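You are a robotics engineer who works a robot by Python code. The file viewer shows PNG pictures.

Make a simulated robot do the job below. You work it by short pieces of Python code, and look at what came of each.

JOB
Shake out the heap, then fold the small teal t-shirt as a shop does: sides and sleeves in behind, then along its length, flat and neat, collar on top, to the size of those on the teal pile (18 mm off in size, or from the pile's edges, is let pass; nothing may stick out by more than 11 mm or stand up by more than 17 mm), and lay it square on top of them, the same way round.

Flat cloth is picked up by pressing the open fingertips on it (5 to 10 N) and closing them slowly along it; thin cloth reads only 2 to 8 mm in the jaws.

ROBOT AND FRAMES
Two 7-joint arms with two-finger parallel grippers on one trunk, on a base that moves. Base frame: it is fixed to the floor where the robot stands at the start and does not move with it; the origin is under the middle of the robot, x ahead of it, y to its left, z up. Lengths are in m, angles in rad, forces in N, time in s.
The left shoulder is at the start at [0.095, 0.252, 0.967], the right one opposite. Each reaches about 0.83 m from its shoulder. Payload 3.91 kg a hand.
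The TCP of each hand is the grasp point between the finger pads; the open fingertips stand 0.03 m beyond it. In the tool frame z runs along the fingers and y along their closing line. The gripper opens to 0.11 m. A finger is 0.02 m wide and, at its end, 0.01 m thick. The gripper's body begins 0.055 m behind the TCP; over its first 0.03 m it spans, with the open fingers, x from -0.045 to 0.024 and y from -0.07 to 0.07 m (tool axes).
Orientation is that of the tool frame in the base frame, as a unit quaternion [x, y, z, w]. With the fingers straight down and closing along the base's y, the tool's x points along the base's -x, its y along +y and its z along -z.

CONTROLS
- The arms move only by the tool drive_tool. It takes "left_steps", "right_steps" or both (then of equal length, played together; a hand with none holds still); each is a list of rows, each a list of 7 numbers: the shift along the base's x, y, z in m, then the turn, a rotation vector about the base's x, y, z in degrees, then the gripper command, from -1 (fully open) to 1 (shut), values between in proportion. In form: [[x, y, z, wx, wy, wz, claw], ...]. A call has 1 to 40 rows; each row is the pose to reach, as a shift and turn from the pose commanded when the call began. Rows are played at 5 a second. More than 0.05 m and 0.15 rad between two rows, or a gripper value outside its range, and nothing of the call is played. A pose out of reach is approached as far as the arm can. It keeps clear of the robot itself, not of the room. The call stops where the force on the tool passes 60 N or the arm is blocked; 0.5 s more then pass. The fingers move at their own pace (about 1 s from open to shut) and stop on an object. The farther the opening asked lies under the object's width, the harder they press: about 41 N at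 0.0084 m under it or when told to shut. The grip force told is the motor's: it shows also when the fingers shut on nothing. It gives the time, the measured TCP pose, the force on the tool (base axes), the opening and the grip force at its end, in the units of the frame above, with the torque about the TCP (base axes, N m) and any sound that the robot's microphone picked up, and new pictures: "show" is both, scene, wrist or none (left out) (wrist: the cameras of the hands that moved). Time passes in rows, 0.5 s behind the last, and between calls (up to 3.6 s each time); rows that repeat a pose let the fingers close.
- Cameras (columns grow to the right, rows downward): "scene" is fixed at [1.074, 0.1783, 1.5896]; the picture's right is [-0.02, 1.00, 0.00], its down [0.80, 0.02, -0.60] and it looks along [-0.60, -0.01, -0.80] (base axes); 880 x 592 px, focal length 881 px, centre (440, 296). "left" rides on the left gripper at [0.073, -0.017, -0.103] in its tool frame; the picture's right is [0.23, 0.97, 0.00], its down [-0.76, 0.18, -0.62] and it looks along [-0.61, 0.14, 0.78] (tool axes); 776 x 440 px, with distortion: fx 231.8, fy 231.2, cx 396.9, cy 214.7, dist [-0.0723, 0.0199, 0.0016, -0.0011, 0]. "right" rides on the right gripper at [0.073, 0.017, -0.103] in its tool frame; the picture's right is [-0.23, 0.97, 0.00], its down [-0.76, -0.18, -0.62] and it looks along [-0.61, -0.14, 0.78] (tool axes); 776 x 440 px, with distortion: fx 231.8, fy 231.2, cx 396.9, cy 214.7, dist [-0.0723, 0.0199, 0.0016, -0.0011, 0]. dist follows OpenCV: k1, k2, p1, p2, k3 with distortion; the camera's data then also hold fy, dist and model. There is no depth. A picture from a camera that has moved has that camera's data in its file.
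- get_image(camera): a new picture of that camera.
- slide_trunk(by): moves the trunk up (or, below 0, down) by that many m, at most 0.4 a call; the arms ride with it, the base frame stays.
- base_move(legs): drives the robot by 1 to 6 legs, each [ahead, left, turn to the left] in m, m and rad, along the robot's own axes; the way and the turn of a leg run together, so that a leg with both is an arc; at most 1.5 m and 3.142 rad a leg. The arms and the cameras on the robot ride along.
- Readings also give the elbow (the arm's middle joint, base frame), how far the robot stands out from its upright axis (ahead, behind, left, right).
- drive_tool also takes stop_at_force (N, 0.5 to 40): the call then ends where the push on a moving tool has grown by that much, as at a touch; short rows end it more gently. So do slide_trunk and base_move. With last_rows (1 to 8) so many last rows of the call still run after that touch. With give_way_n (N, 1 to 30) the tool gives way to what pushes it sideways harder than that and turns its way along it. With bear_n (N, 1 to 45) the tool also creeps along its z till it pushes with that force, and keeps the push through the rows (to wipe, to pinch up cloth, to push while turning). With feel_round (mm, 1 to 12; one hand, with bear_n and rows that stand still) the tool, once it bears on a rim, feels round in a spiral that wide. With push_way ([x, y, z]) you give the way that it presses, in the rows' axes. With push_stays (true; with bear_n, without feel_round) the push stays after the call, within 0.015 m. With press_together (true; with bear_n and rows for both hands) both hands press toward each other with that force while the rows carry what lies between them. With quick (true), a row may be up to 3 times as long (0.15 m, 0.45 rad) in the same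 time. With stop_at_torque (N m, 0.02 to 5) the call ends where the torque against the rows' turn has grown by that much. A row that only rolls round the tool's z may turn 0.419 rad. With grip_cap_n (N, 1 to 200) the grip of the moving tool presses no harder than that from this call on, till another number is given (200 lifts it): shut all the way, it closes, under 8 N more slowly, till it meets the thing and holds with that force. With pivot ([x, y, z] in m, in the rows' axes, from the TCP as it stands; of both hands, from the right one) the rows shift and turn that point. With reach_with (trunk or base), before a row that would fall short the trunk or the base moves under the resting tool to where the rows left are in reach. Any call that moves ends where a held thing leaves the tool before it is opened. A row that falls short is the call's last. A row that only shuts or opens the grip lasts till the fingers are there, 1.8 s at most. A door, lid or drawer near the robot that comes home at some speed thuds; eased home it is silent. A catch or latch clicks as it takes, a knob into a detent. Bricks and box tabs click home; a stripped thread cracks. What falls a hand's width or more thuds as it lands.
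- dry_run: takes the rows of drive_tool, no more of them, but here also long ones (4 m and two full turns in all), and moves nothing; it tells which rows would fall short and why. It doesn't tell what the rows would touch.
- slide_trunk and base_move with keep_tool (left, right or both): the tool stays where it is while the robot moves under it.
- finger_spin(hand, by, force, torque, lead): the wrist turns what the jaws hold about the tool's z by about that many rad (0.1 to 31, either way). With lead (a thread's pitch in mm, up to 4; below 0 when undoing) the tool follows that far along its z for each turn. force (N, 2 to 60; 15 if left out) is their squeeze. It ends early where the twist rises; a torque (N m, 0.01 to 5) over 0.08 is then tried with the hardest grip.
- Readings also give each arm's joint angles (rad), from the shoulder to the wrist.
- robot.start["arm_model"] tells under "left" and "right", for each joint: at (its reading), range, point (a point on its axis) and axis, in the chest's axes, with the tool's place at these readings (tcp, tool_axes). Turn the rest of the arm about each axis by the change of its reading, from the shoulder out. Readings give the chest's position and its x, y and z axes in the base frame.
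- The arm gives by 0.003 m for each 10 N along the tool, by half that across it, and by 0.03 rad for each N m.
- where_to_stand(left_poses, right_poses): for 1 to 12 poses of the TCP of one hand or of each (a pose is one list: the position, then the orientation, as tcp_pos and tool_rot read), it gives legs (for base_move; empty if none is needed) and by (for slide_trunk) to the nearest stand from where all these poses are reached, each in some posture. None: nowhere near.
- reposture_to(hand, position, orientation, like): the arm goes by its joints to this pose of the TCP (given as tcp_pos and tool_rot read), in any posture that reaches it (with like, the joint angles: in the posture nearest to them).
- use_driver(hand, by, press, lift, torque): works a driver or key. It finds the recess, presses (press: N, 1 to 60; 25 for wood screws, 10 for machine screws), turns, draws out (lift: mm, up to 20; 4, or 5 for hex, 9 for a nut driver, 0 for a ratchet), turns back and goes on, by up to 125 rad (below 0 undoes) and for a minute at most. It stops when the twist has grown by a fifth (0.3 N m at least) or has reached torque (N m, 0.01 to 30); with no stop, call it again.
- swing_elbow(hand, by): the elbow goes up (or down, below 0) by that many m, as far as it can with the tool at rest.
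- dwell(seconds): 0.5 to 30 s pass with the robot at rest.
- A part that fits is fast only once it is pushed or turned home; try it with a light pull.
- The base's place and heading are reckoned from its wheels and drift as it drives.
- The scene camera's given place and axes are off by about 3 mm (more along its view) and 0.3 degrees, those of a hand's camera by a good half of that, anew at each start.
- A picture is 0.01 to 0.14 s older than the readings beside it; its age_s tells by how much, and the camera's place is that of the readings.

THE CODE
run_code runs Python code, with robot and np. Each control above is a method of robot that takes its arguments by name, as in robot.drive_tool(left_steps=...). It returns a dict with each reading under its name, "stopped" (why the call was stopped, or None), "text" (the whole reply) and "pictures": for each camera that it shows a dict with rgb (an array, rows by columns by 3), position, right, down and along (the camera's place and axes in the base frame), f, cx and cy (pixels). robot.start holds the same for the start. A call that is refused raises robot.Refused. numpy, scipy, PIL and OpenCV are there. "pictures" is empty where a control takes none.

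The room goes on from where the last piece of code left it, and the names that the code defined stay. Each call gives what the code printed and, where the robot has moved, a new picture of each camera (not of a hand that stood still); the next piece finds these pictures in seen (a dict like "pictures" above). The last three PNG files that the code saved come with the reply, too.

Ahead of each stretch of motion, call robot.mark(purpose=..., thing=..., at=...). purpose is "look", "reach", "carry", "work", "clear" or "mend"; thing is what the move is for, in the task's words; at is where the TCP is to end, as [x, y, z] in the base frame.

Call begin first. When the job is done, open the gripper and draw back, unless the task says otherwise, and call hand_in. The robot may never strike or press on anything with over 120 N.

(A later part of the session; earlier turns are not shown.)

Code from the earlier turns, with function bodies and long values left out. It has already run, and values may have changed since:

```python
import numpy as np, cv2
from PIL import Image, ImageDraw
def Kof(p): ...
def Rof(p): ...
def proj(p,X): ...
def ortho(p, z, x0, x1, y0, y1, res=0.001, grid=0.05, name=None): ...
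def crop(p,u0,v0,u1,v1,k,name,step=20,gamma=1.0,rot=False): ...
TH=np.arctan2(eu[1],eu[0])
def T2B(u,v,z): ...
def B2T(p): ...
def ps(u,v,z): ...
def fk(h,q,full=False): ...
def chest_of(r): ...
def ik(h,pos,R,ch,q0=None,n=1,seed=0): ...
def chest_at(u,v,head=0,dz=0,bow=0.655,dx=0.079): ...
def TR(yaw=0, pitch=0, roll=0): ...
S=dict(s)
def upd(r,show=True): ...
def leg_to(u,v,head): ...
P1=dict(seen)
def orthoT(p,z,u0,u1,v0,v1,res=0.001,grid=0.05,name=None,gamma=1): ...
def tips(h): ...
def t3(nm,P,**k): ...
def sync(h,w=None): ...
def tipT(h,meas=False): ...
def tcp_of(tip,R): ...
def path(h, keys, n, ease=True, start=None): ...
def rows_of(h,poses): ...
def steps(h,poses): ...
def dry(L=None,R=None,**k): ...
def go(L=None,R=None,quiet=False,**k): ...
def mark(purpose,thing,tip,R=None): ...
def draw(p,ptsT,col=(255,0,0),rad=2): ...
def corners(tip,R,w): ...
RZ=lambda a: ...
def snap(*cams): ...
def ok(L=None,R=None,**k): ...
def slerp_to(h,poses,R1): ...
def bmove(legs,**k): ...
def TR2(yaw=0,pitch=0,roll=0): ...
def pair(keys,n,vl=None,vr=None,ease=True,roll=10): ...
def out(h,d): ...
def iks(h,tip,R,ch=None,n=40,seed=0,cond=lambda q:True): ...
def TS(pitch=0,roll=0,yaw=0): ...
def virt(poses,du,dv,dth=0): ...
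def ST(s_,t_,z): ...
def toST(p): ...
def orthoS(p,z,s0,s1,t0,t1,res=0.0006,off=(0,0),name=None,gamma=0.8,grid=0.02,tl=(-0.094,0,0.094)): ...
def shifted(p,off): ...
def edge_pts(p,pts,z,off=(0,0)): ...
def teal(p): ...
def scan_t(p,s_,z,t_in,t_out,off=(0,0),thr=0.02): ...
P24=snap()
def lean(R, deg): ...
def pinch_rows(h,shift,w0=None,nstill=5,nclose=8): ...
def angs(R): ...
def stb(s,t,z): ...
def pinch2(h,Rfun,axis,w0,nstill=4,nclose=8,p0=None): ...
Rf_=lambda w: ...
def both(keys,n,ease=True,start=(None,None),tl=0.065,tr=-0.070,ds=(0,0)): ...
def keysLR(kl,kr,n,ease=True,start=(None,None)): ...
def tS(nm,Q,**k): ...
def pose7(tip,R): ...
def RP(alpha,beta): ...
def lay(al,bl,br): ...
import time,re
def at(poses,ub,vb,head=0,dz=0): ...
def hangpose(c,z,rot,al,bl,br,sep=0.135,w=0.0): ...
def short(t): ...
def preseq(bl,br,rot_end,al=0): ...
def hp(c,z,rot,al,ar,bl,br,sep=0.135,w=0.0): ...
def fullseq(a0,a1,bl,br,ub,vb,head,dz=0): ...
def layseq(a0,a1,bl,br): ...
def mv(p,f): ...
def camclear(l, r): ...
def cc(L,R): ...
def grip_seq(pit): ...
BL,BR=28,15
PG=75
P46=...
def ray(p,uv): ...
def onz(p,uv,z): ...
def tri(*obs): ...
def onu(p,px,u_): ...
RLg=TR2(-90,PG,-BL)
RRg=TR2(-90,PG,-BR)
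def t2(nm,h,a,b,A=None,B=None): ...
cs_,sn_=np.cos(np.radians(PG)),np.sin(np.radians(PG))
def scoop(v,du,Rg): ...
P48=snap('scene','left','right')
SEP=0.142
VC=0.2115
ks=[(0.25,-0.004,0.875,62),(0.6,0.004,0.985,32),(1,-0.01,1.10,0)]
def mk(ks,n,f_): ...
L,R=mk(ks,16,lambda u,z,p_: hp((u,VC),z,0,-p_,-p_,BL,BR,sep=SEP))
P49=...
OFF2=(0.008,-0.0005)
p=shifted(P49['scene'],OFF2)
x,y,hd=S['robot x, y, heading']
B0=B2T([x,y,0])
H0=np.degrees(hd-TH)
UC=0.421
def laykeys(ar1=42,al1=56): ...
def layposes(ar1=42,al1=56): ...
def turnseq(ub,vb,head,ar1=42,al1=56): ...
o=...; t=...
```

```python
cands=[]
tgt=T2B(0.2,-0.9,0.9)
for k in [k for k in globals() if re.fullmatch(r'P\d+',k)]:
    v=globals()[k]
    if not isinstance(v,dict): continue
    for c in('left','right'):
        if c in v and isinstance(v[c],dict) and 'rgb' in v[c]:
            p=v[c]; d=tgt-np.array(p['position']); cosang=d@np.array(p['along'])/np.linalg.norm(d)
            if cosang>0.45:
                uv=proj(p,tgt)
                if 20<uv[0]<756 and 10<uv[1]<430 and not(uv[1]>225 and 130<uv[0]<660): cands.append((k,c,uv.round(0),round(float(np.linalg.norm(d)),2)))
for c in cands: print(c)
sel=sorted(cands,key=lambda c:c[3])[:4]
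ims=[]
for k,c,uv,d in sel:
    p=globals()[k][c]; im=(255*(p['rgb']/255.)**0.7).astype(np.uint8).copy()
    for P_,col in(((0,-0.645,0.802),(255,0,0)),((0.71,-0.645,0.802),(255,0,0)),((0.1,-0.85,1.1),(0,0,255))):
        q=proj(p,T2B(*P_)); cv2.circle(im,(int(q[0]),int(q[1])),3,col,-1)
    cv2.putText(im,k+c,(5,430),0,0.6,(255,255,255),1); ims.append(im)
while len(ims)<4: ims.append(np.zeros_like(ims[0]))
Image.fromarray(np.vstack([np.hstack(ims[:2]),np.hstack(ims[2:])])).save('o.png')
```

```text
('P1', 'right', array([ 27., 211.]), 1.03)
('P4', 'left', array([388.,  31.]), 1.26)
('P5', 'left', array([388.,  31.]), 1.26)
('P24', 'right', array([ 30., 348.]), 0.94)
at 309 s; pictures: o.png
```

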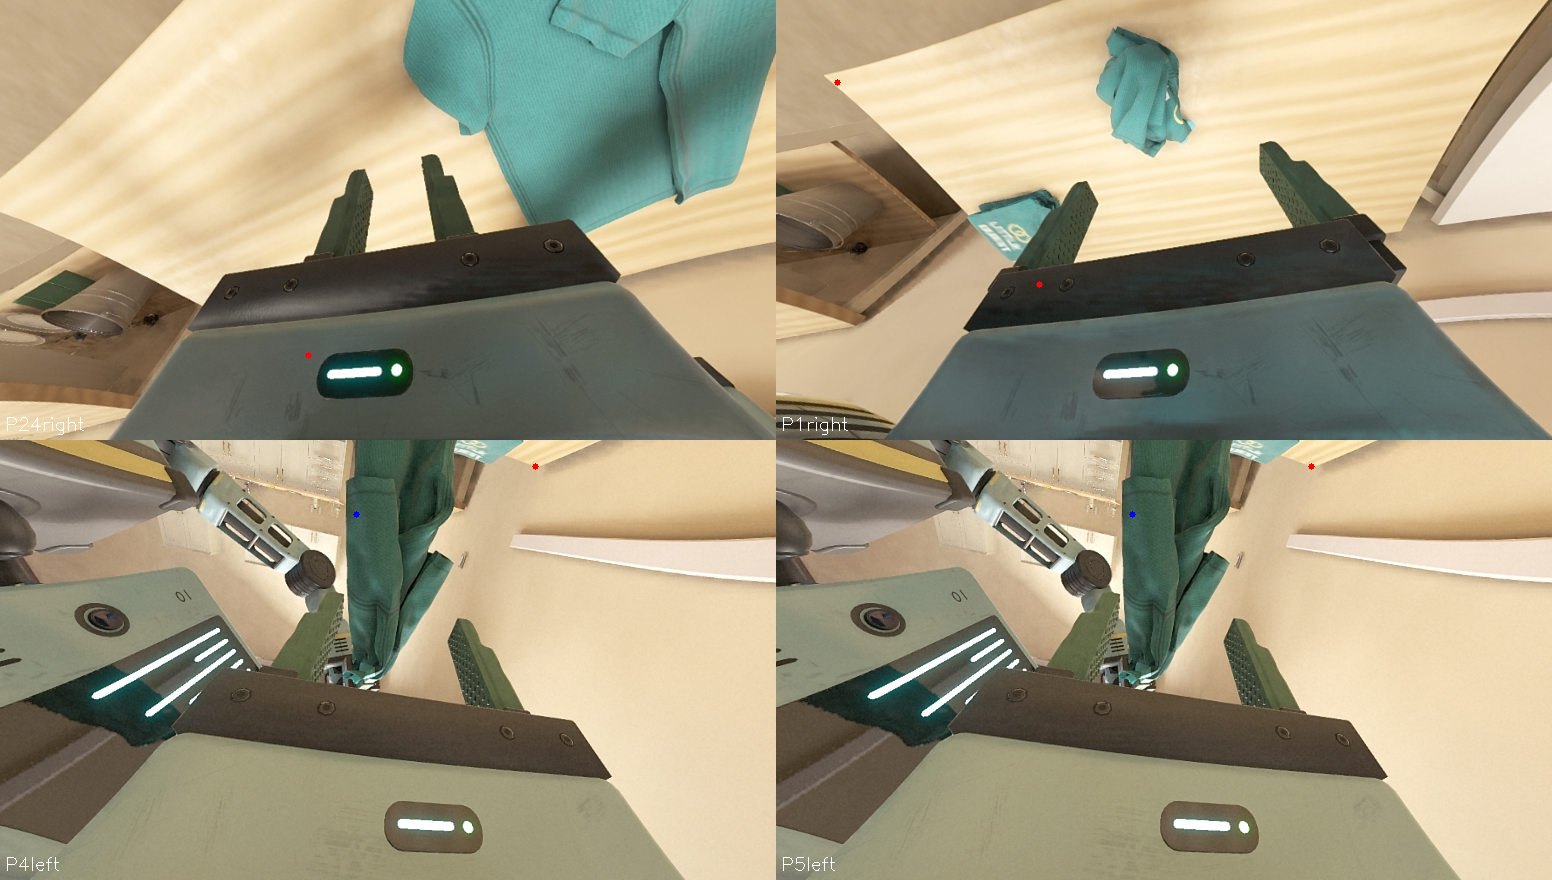

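```python
def view(p,look,up=(0,0,1),f=300,W=700,Hh=520,gamma=0.65):
    c=np.array(p['position']); a=np.array(look)-c; a/=np.linalg.norm(a); r_=np.cross(a,up); r_/=np.linalg.norm(r_); d=np.cross(a,r_)
    X,Y=np.meshgrid(np.arange(W)-W/2,np.arange(Hh)-Hh/2); D=a+X[...,None]/f*r_+Y[...,None]/f*d
    uv=proj(p,c+D).astype(np.float32); bad=(D@np.array(p['along']))/np.linalg.norm(D,axis=-1)<0.42; uv[bad]=-9
    im=cv2.remap(np.ascontiguousarray(p['rgb']),uv[...,0],uv[...,1],cv2.INTER_CUBIC); im=(255*(im/255.)**gamma).astype(np.uint8)
    return dict(rgb=im,position=c,right=r_,down=d,along=a,f=f,cx=W/2,cy=Hh/2)
V=[view(p,T2B(0.3,-1.0,0.75),f=450) for p in(P1['right'],P24['right'],P46['left'],P49['right'])]
ims=[]
for v in V:
    im=v['rgb'].copy()
    for x_ in range(0,700,100): cv2.putText(im,str(x_),(x_,12),0,0.4,(255,0,0),1); cv2.line(im,(x_,0),(x_,6),(255,0,0),1)
    for y_ in range(100,520,100): cv2.putText(im,str(y_),(0,y_),0,0.4,(0,0,255),1); cv2.line(im,(0,y_),(6,y_),(0,0,255),1)
    ims.append(im); print(B2T(v['position']))
Image.fromarray(np.vstack([np.hstack(ims[:2]),np.hstack(ims[2:])])).save('o.png')
```

```text
[0.0926 0.033  1.3189]
[0.1263 0.0121 1.0938]
[-0.1681  0.4047  0.8079]
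[0.0058 0.245  1.2098]
at 309 s; pictures: o.png
```

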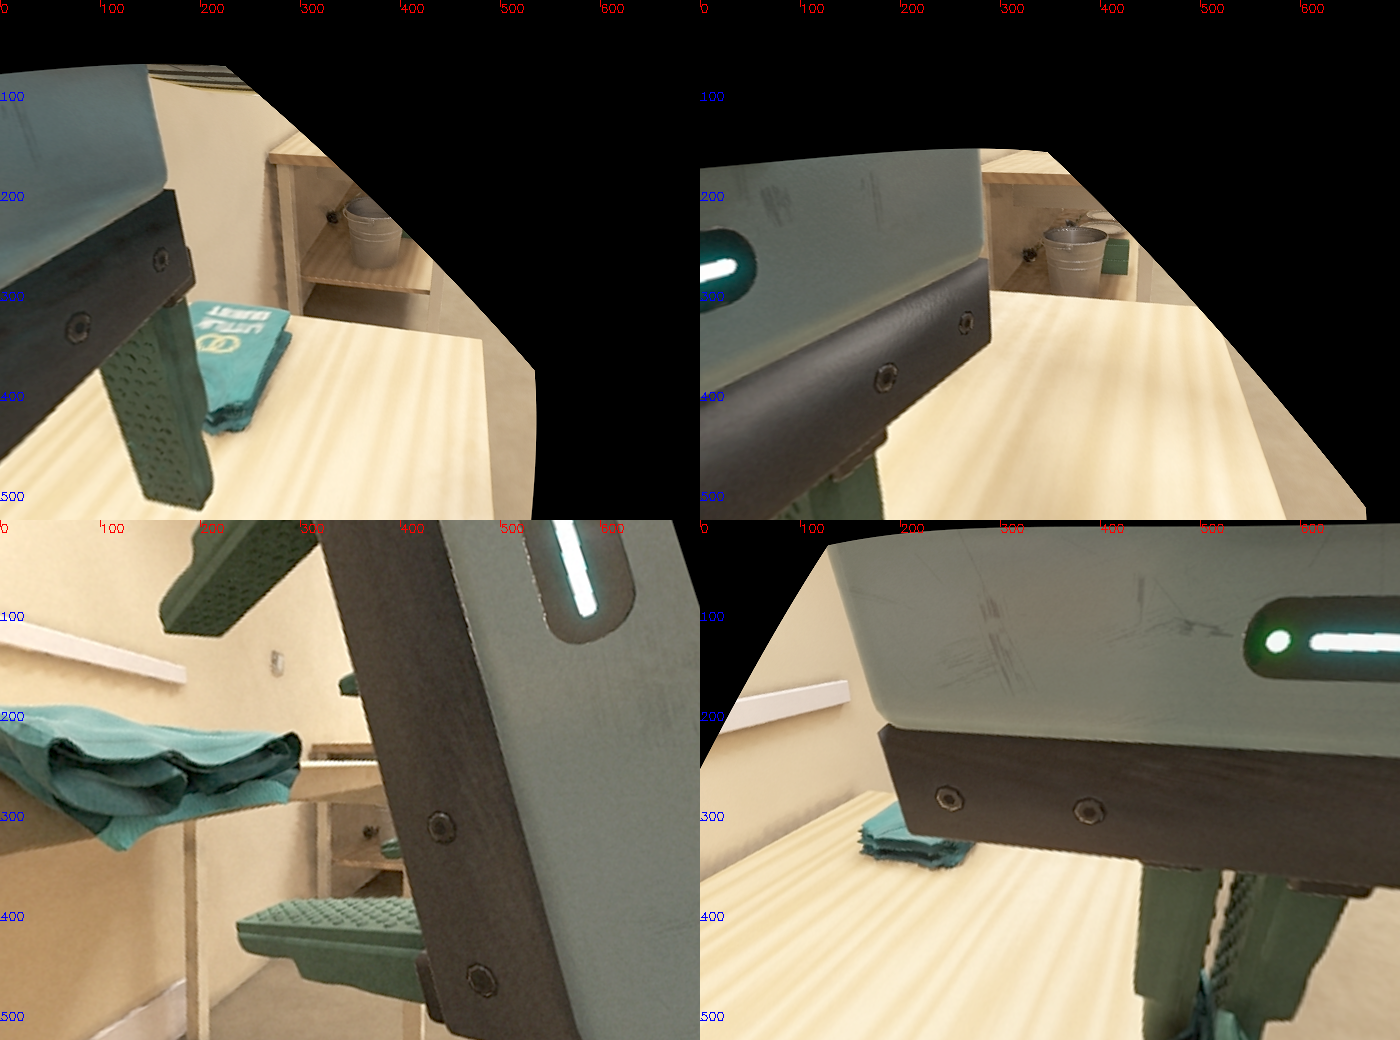

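```python
UB,VB,HB=-0.157,-0.385,12
l,r_=turnseq(UB,VB,HB)
fr=[.25,.5,.75,1]
L=path('left',[(f,*l[i]) for i,f in enumerate(fr)],18); R=path('right',[(f,*r_[i]) for i,f in enumerate(fr)],18)
print('sep',[round(float(np.linalg.norm(a[0]-b[0])),4) for a,b in zip(L,R)][::3])
o,t=ok(L+l[4:],R+r_[4:]); print(o,t,steps('left',L),steps('right',R),cc(L,R),L[-1][0],R[-1][0])
if o:
    fin=layposes()
    mark('carry','folded small teal t-shirt',fin[1][0][0],fin[1][0][1])
    r=go(L,R)
    P50=snap('scene','left','right')
```

```text
sep [0.142, 0.142, 0.142, 0.142, 0.1417, 0.1414]
True every row is in reach (np.float64(0.02836782886945348), 0.12050226848742104) (np.float64(0.019950248056636102), 0.10024663469204406) 0.0193 [-0.1125 -0.0984  1.125 ] [ 0.0261 -0.129   1.125 ]
left tip [-0.1121 -0.0982  1.125 ] err 0.0005 0.002 F [0.2, 0.2, -0.1] w 0.0061 gf 23.1 q [ 2.14 -0.14 -1.28  1.52  1.12 -0.94  1.84] elb [-0.17  0.38  1.15]
right tip [ 0.0264 -0.1291  1.1245] err 0.0006 0.006 F [-0.1, -0.3, 0.3] w 0.0053 gf 41.0 q [ 2.62  0.67 -1.78  1.4  -1.55  1.81 -2.33] elb [-0.26 -0.24  1.25]
stopped: None ['time: 313.7', "left joints allow a turn about the tool's z of: [5.061, -1.396]", "right joints allow a turn about the tool's z of: [5.236, -0.524]"]
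at 314 s; pictures: scene, right, left
```

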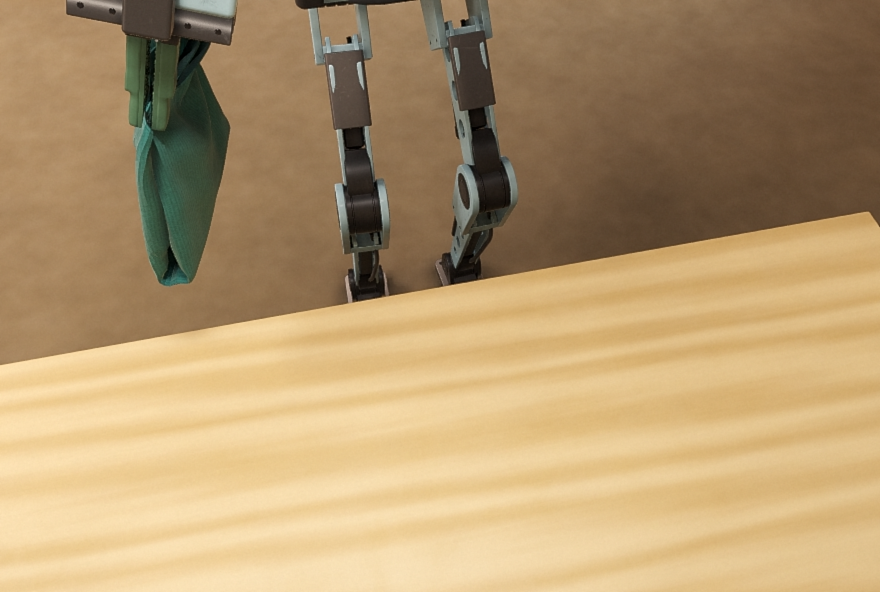

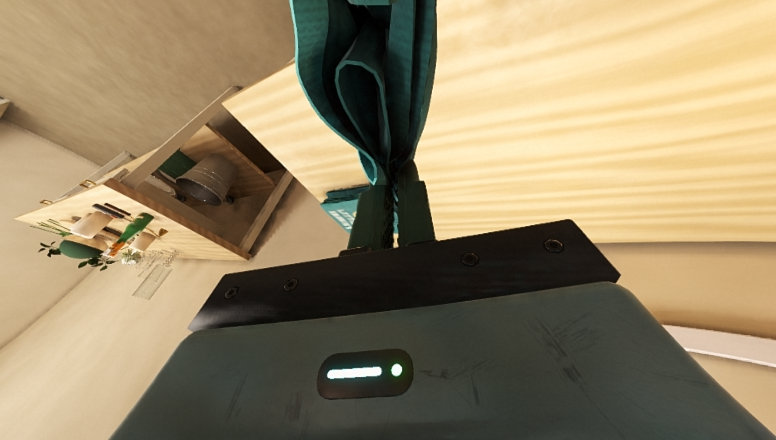

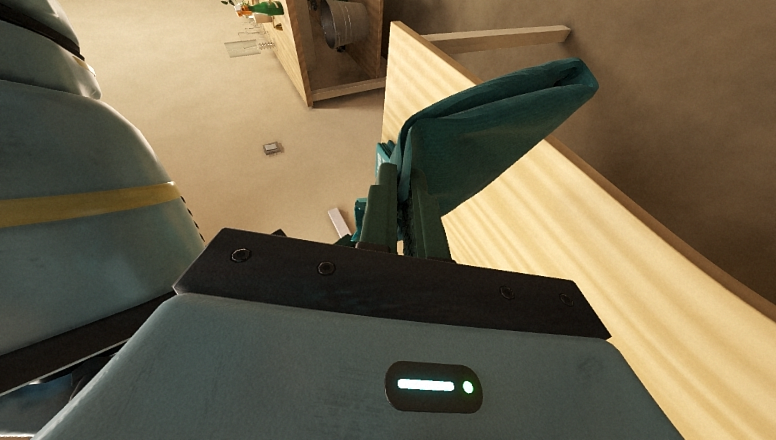

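```python
r=bmove([leg_to(UB,VB,np.radians(HB))])
P51=snap('scene','left','right')
for c in('left','right'): Image.fromarray((255*(P51[c]['rgb']/255.)**0.7).astype(np.uint8)).resize((1552,880),Image.LANCZOS).save(f'n_{c}.png')
```

```text
left [ 0.3308 -0.5717  1.1246] [0.6, -0.1, -0.3] 0.0061
right [ 0.4731 -0.5753  1.1246] [-0.1, -0.3, 0.3] 0.0053
base [-0.1723 -0.366   0.    ] 10.810845985519668 stopped stopped in leg 1: the robot was blocked (the scanner: something stands in the base's way); the commanded pose is now the measured one
at 324 s; pictures: scene, right, left, n_left.png, n_right.png
```

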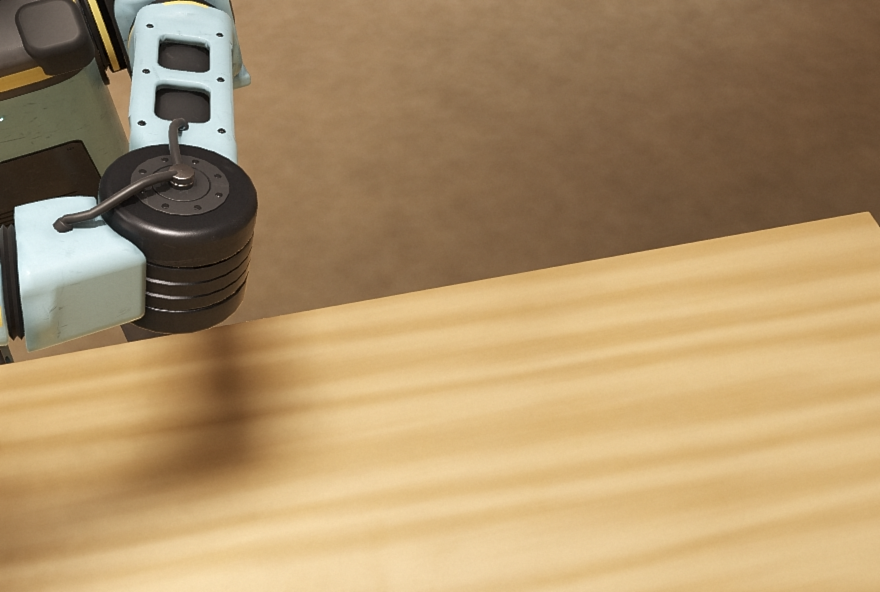

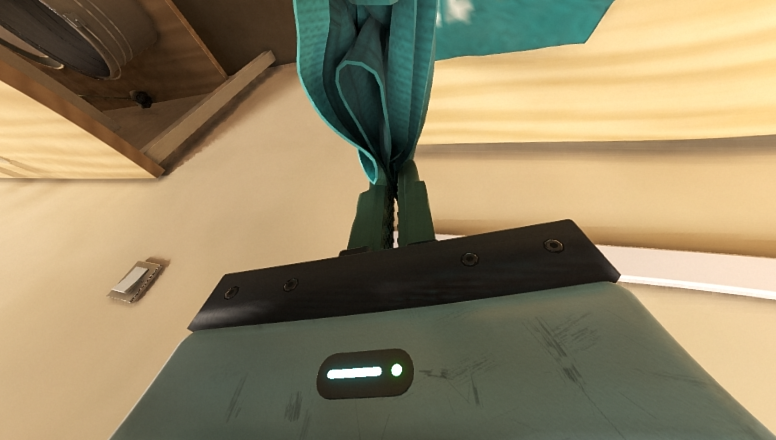

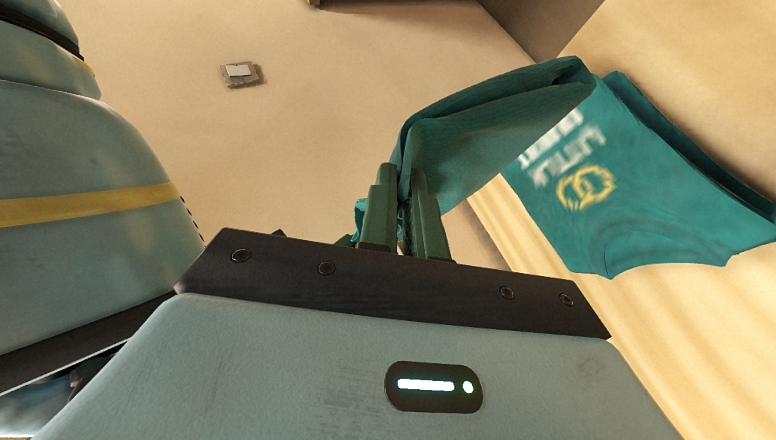

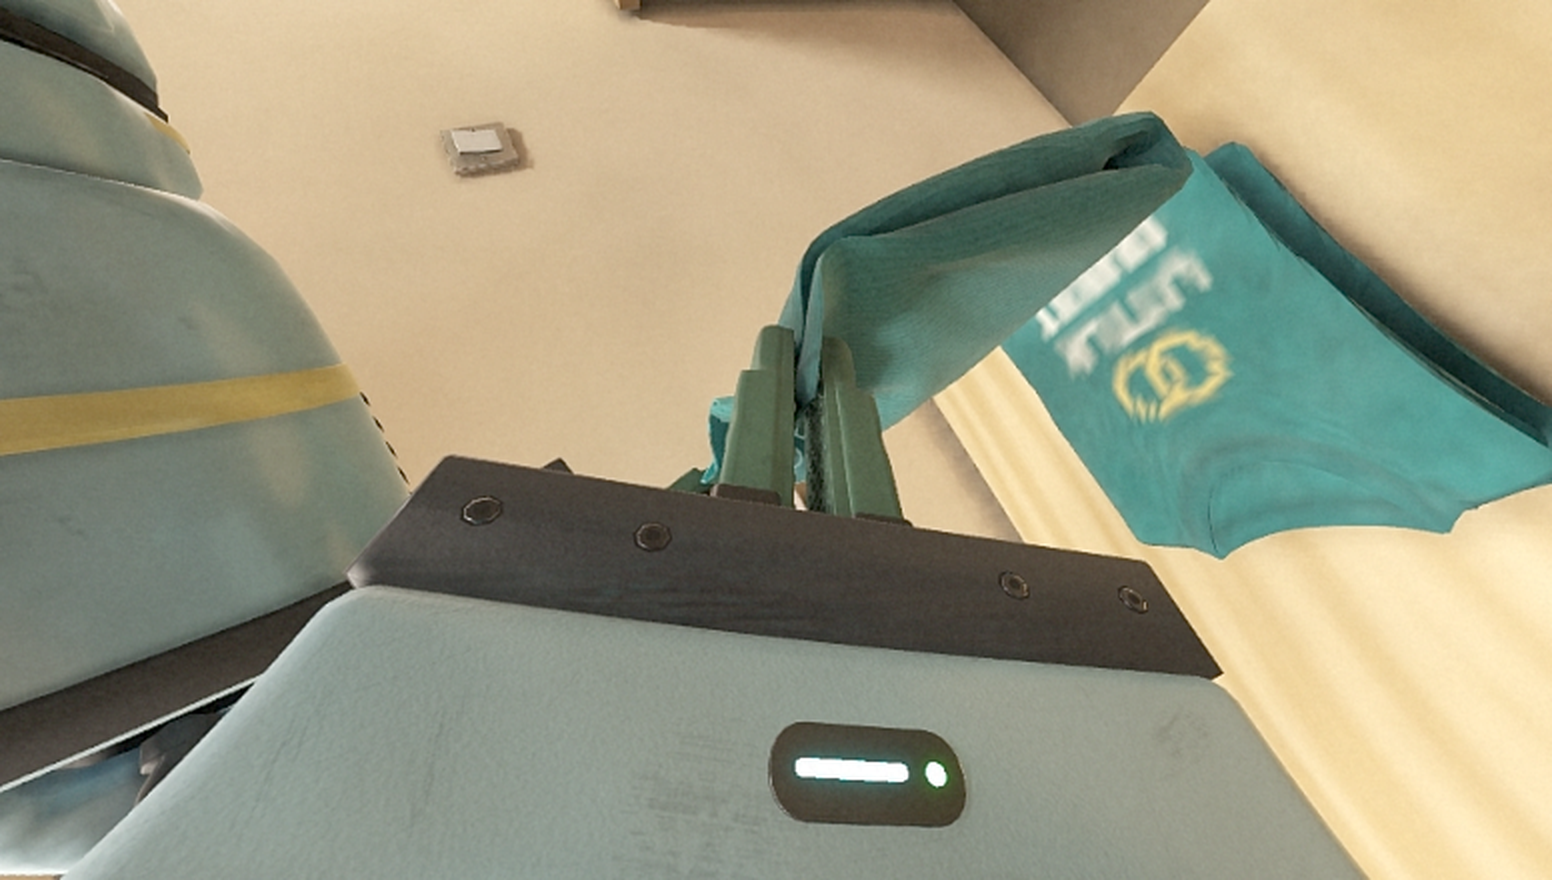

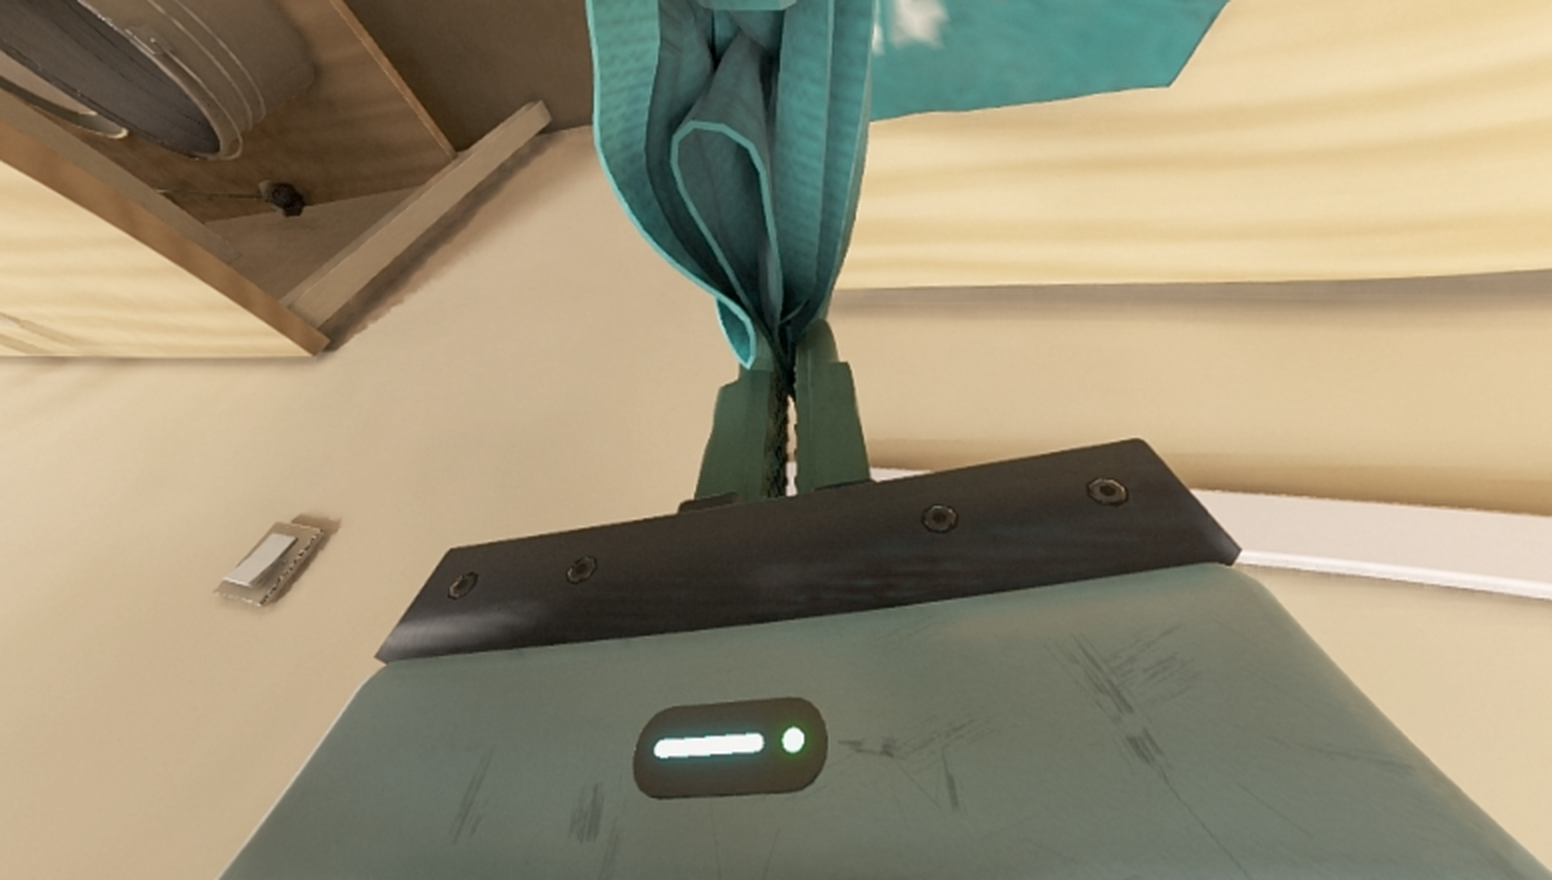

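```python
print(r['text'][:0]); print([l for l in r['text'].split('\n') if 'sound' in l.lower()])
for h in('left','right'): print(h,B2T(P51[h]['position']))
X=t3('far shoulder',P51,left=(571,271.5),right=(585,42.5))
for z in(0.85,0.86):
    print(z,[ (nm,B2T(onz(P51['left'],px,z))[:2].round(4).tolist()) for nm,px in(('far sh',(571,271.5)),('far neck',(612,279)),('near neck',(726,266)),('near fold',(598,75)),('far side',(500,174)),('near side',(700,172)))], B2T(onz(P51['right'],(585,42.5),z))[:2].round(4),B2T(onz(P51['right'],(436,60),z))[:2].round(4))
a=orthoT(P51['left'],0.855,0.27,0.57,-0.66,-0.30,res=0.0005,grid=0.02,gamma=0.7)
b=orthoT(P51['right'],0.855,0.27,0.57,-0.66,-0.30,res=0.0005,grid=0.02,gamma=0.7)
Image.fromarray(np.hstack([a,b])).save('o.png')
crop(P51['left'],480,40,776,300,4,'cl.png',gamma=0.6)
```

```text
[]
left [ 0.2049 -0.5108  1.1875]
right [ 0.3694 -0.5284  1.2273]
far shoulder [ 0.5125 -0.3936  0.8518] [0.0034, 0.0034]
0.85 [('far sh', [0.5128, -0.3967]), ('far neck', [0.461, -0.3739]), ('near neck', [0.3552, -0.372]), ('near fold', [0.316, -0.6012]), ('far side', [0.5129, -0.5972]), ('near side', [0.3174, -0.4637])] [ 0.5138 -0.3893] [ 0.5074 -0.5796]
0.86 [('far sh', [0.5037, -0.4]), ('far neck', [0.4534, -0.378]), ('near neck', [0.3507, -0.3761]), ('near fold', [0.3127, -0.5985]), ('far side', [0.5038, -0.5947]), ('near side', [0.3141, -0.4651])] [ 0.51  -0.393] [ 0.5037 -0.5782]
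at 324 s; pictures: o.png, cl.png
```

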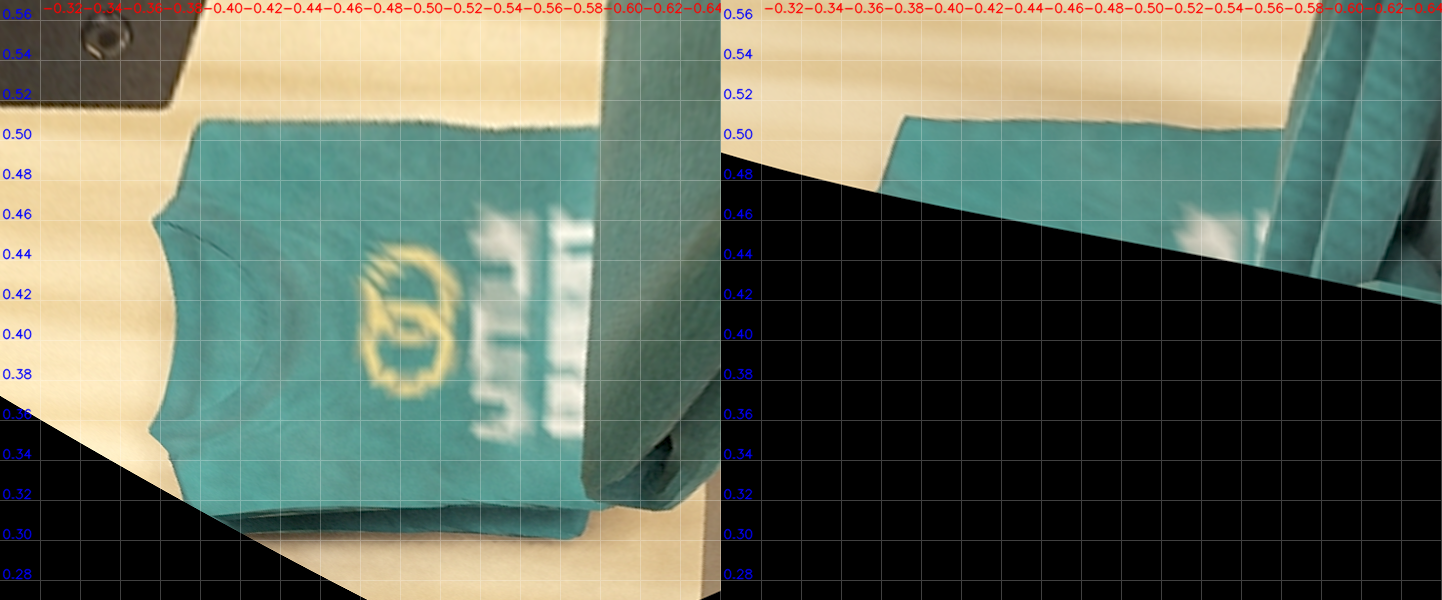

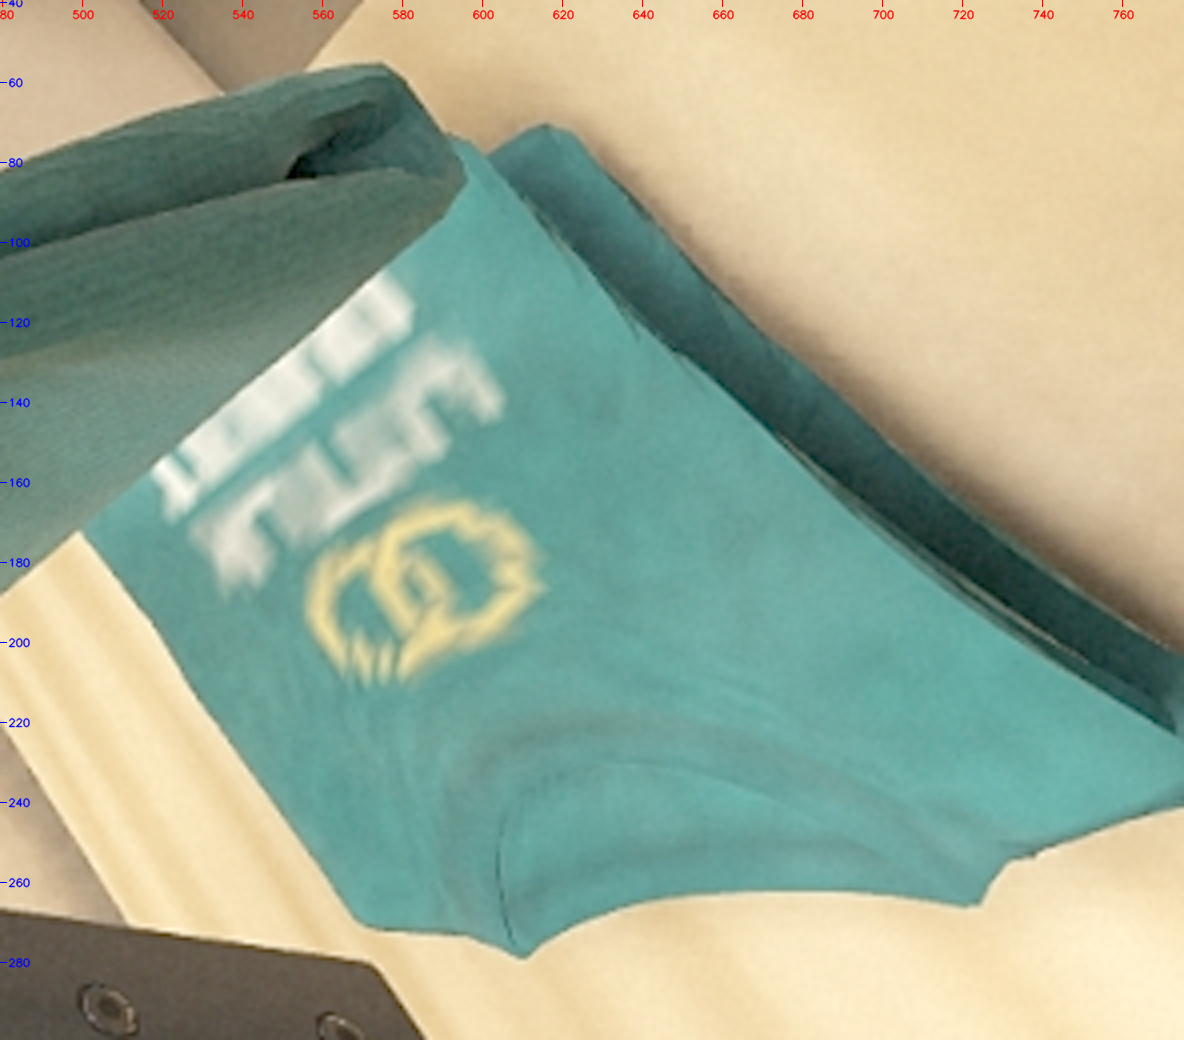

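```python
cands=[]
pts=[T2B(u,v,0.855) for u,v in((0.33,-0.585),(0.42,-0.585),(0.5,-0.585),(0.42,-0.48))]
allP={k:globals()[k] for k in list(globals()) if re.fullmatch(r'P\d+',k)}; allP['start']=robot.start['pictures']
for k,v in allP.items():
    if not isinstance(v,dict): continue
    for c in('left','right'):
        if c in v and isinstance(v[c],dict) and 'rgb' in v[c]:
            p=v[c]; n=0
            for tgt in pts:
                d=tgt-np.array(p['position'])
                if d@np.array(p['along'])/np.linalg.norm(d)>0.45:
                    uv=proj(p,tgt)
                    if 2<uv[0]<774 and 2<uv[1]<438 and not(uv[1]>240 and 200<uv[0]<620): n+=1
            if n>=2: cands.append((k,c,n,round(float(np.linalg.norm(d)),2),round(float(p['position'][2]),2)))
print(cands)
sel=sorted([c for c in cands if c[4]>1.0 and c[0] not in('P51',)],key=lambda c:c[3]/(c[4]-0.855))[:4]
ims=[]
for k,c,*_ in sel:
    im=orthoT(allP[k][c],0.855,0.27,0.57,-0.66,-0.30,res=0.0006,grid=0.04,gamma=0.8).copy(); cv2.putText(im,k+c,(5,490),0,0.6,(255,255,255),1); ims.append(im)
while len(ims)<4: ims.append(np.zeros_like(ims[0]))
Image.fromarray(np.vstack([np.hstack(ims[:2]),np.hstack(ims[2:])])).save('o.png')
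for z in(0.803,0.81): print(z,[B2T(onz(P51['left'],px,z))[:2].round(4).tolist() for px in((616,70.5),(602,78),(622,73),(700,147),(775,202))])
print([B2T(onz(P51['left'],px,0.852))[:2].round(4).tolist() for px in((592,73),(597,75),(602,80))], 'table end',[B2T(onz(P51['left'],px,0.802))[:2].round(4).tolist() for px in((556,57),(603,0))])
```

```text
[('P0', 'left', 3, 0.99, 1.18), ('P1', 'right', 3, 0.77, 1.32), ('P4', 'left', 3, 0.88, 1.13), ('P4', 'right', 4, 0.79, 1.46), ('P5', 'left', 3, 0.88, 1.13), ('P5', 'right', 4, 0.79, 1.46), ('P23', 'right', 2, 0.79, 1.09), ('P31', 'left', 4, 0.9, 1.09), ('P46', 'left', 4, 1.06, 0.81), ('P46', 'right', 4, 0.95, 0.85), ('P47', 'left', 4, 1.03, 0.81), ('P47', 'right', 3, 0.9, 0.85), ('P48', 'left', 4, 1.03, 0.81), ('P48', 'right', 3, 0.9, 0.85), ('P50', 'left', 4, 0.86, 1.19), ('P50', 'right', 4, 0.74, 1.23), ('P51', 'left', 4, 0.4, 1.19), ('start', 'left', 3, 0.99, 1.18)]
0.803 [[0.3174, -0.6023], [0.331, -0.6074], [0.3157, -0.5952], [0.3191, -0.4808], [0.318, -0.4087]]
0.81 [[0.3154, -0.6006], [0.3287, -0.6056], [0.3136, -0.5936], [0.3171, -0.4813], [0.3159, -0.4105]]
[[0.3176, -0.6071], [0.316, -0.6014], [0.3162, -0.5934]] table end [[0.3483, -0.675], [0.282, -0.6737]]
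at 324 s; pictures: o.png
```

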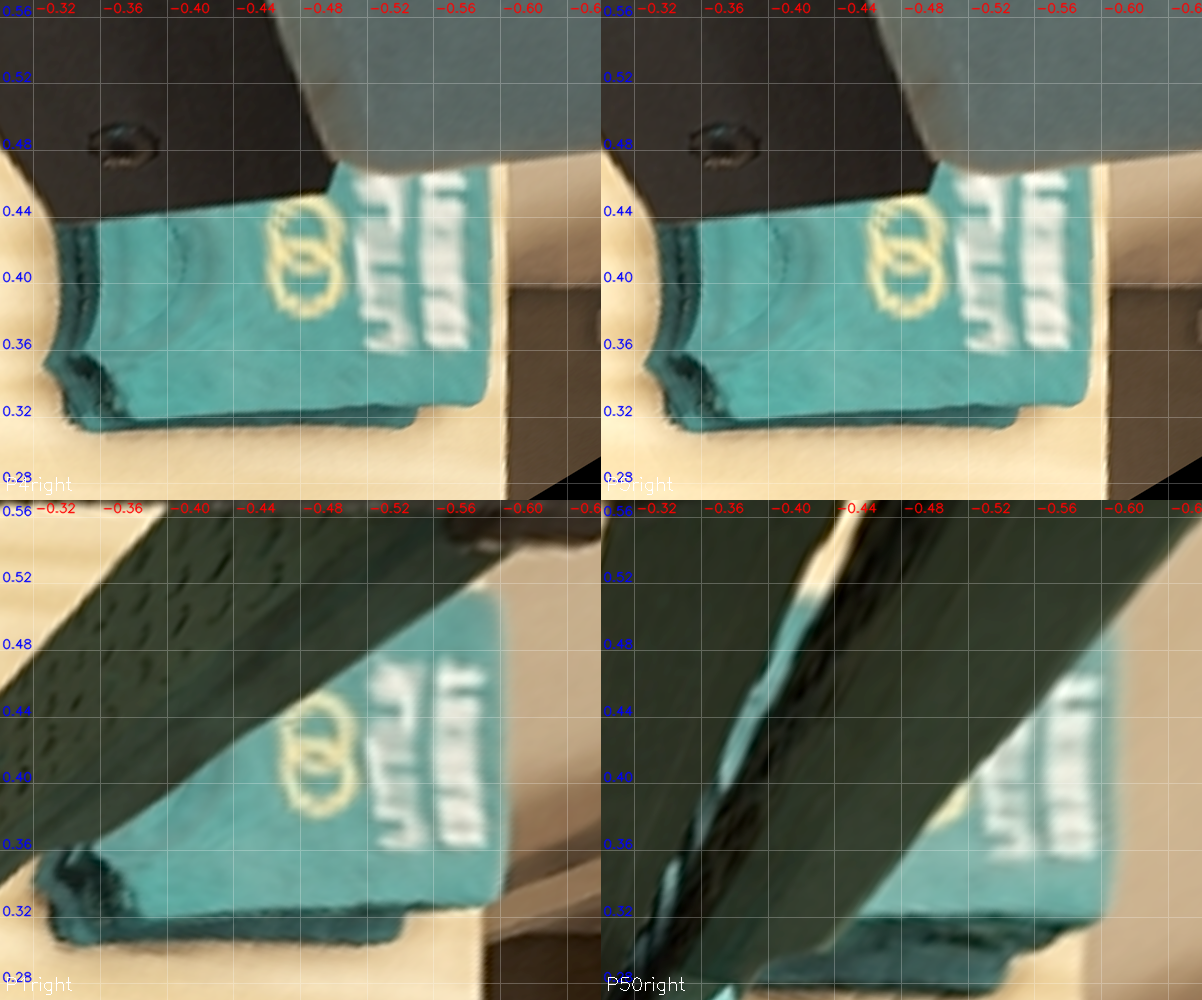

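```python
print('hang corner',[B2T(onz(P51['left'],px,0.925)).round(4) for px in((575,56),(596,83),(585,68))])
def lp(u,v,z,al,ar,dv=0.005,w=0.0,dz=0):
    a,b=hp((u,v),z,90,al,ar,BL,BR,sep=SEP,w=w)
    return (a[0]+[0,-dv/2,-dz/2],a[1],w),(b[0]+[0,dv/2,dz/2],b[1],w)
for al0 in(55,62,68):
  for v0 in(-0.612,-0.60):
    ks=[(0.419,v0,1.10,al0,15),(0.419,v0,1.055,al0,15),(0.418,-0.57,1.035,al0,20),(0.417,-0.52,0.995,58,27),(0.4155,-0.458,0.928,56,37),(0.4145,-0.409,0.876,56,42)]
    ps=[lp(*k) for k in ks]; ps.append([(p_-R_.apply([0,0,0.045]),R_,0.025) for p_,R_,w in ps[-1]])
    l,r_=[q[0] for q in ps],[q[1] for q in ps]; o,t=ok(l,r_); print(al0,v0,o,'' if o else t[:260],cc(l,r_))
```

```text
hang corner [array([ 0.2925, -0.6086,  0.925 ]), array([ 0.2962, -0.5772,  0.925 ]), array([ 0.2939, -0.594 ,  0.925 ])]
55 -0.612 False left hand would fall short: row 1 (row 1: the arm would meet the robot's body; short by 0.004 m and 0.0 rad; another posture of the arm reaches the last pose; with reach_with the robot looks for a place from which the rows are in reach) 0.021
55 -0.6 True  0.021
62 -0.612 True  0.021
62 -0.6 True  0.021
68 -0.612 True  0.021
68 -0.6 True  0.021
at 324 s; pictures: scene
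```

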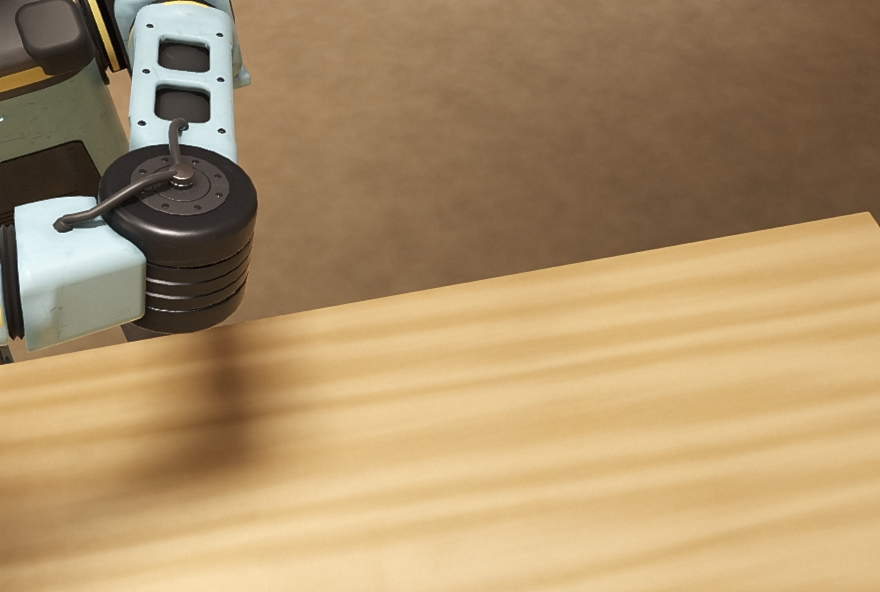

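```python
a=lp(0.422,-0.612,1.066,60,15,dv=0.003)
m=lp(0.416,-0.602,1.10,58,15,dv=0.0)
L=path('left',[(0.55,*m[0]),(1,*a[0])],8); R=path('right',[(0.55,*m[1]),(1,*a[1])],8)
o,t=ok(L,R); print(o,t,steps('left',L),cc(L,R))
if o:
    mark('carry','folded small teal t-shirt onto the teal pile',a[1][0],a[1][1])
    r=go(L,R)
    P52=snap('left','right')
    crop(P52['left'],380,0,776,320,3,'cl.png',gamma=0.6)
    orthoT(P52['left'],0.855,0.27,0.57,-0.70,-0.34,res=0.0004,grid=0.02,gamma=0.7,name='o.png')
```

```text
True every row is in reach (np.float64(0.011883712796891344), 0.01646578092526549) 0.0316
left tip [ 0.3506 -0.6145  1.0657] err 0.0011 0.002 F [0.7, 0.3, -0.3] w 0.0061 gf 22.9 q [ 2.01 -0.24 -1.36  1.41  0.93 -0.78  1.91] elb [ 0.18 -0.15  1.1 ]
right tip [ 0.4931 -0.6101  1.0656] err 0.0005 0.003 F [-0.1, 0.0, 0.1] w 0.0053 gf 40.8 q [ 2.52  0.77 -1.81  1.44 -1.63  1.7  -2.38] elb [ 0.21 -0.76  1.22]
stopped: None ['time: 326.5', "left joints allow a turn about the tool's z of: [1.222, -1.047]", "right joints allow a turn about the tool's z of: [5.411, -0.524]", 'stops so far: 1']
at 327 s; pictures: scene, right, left, cl.png, o.png
```

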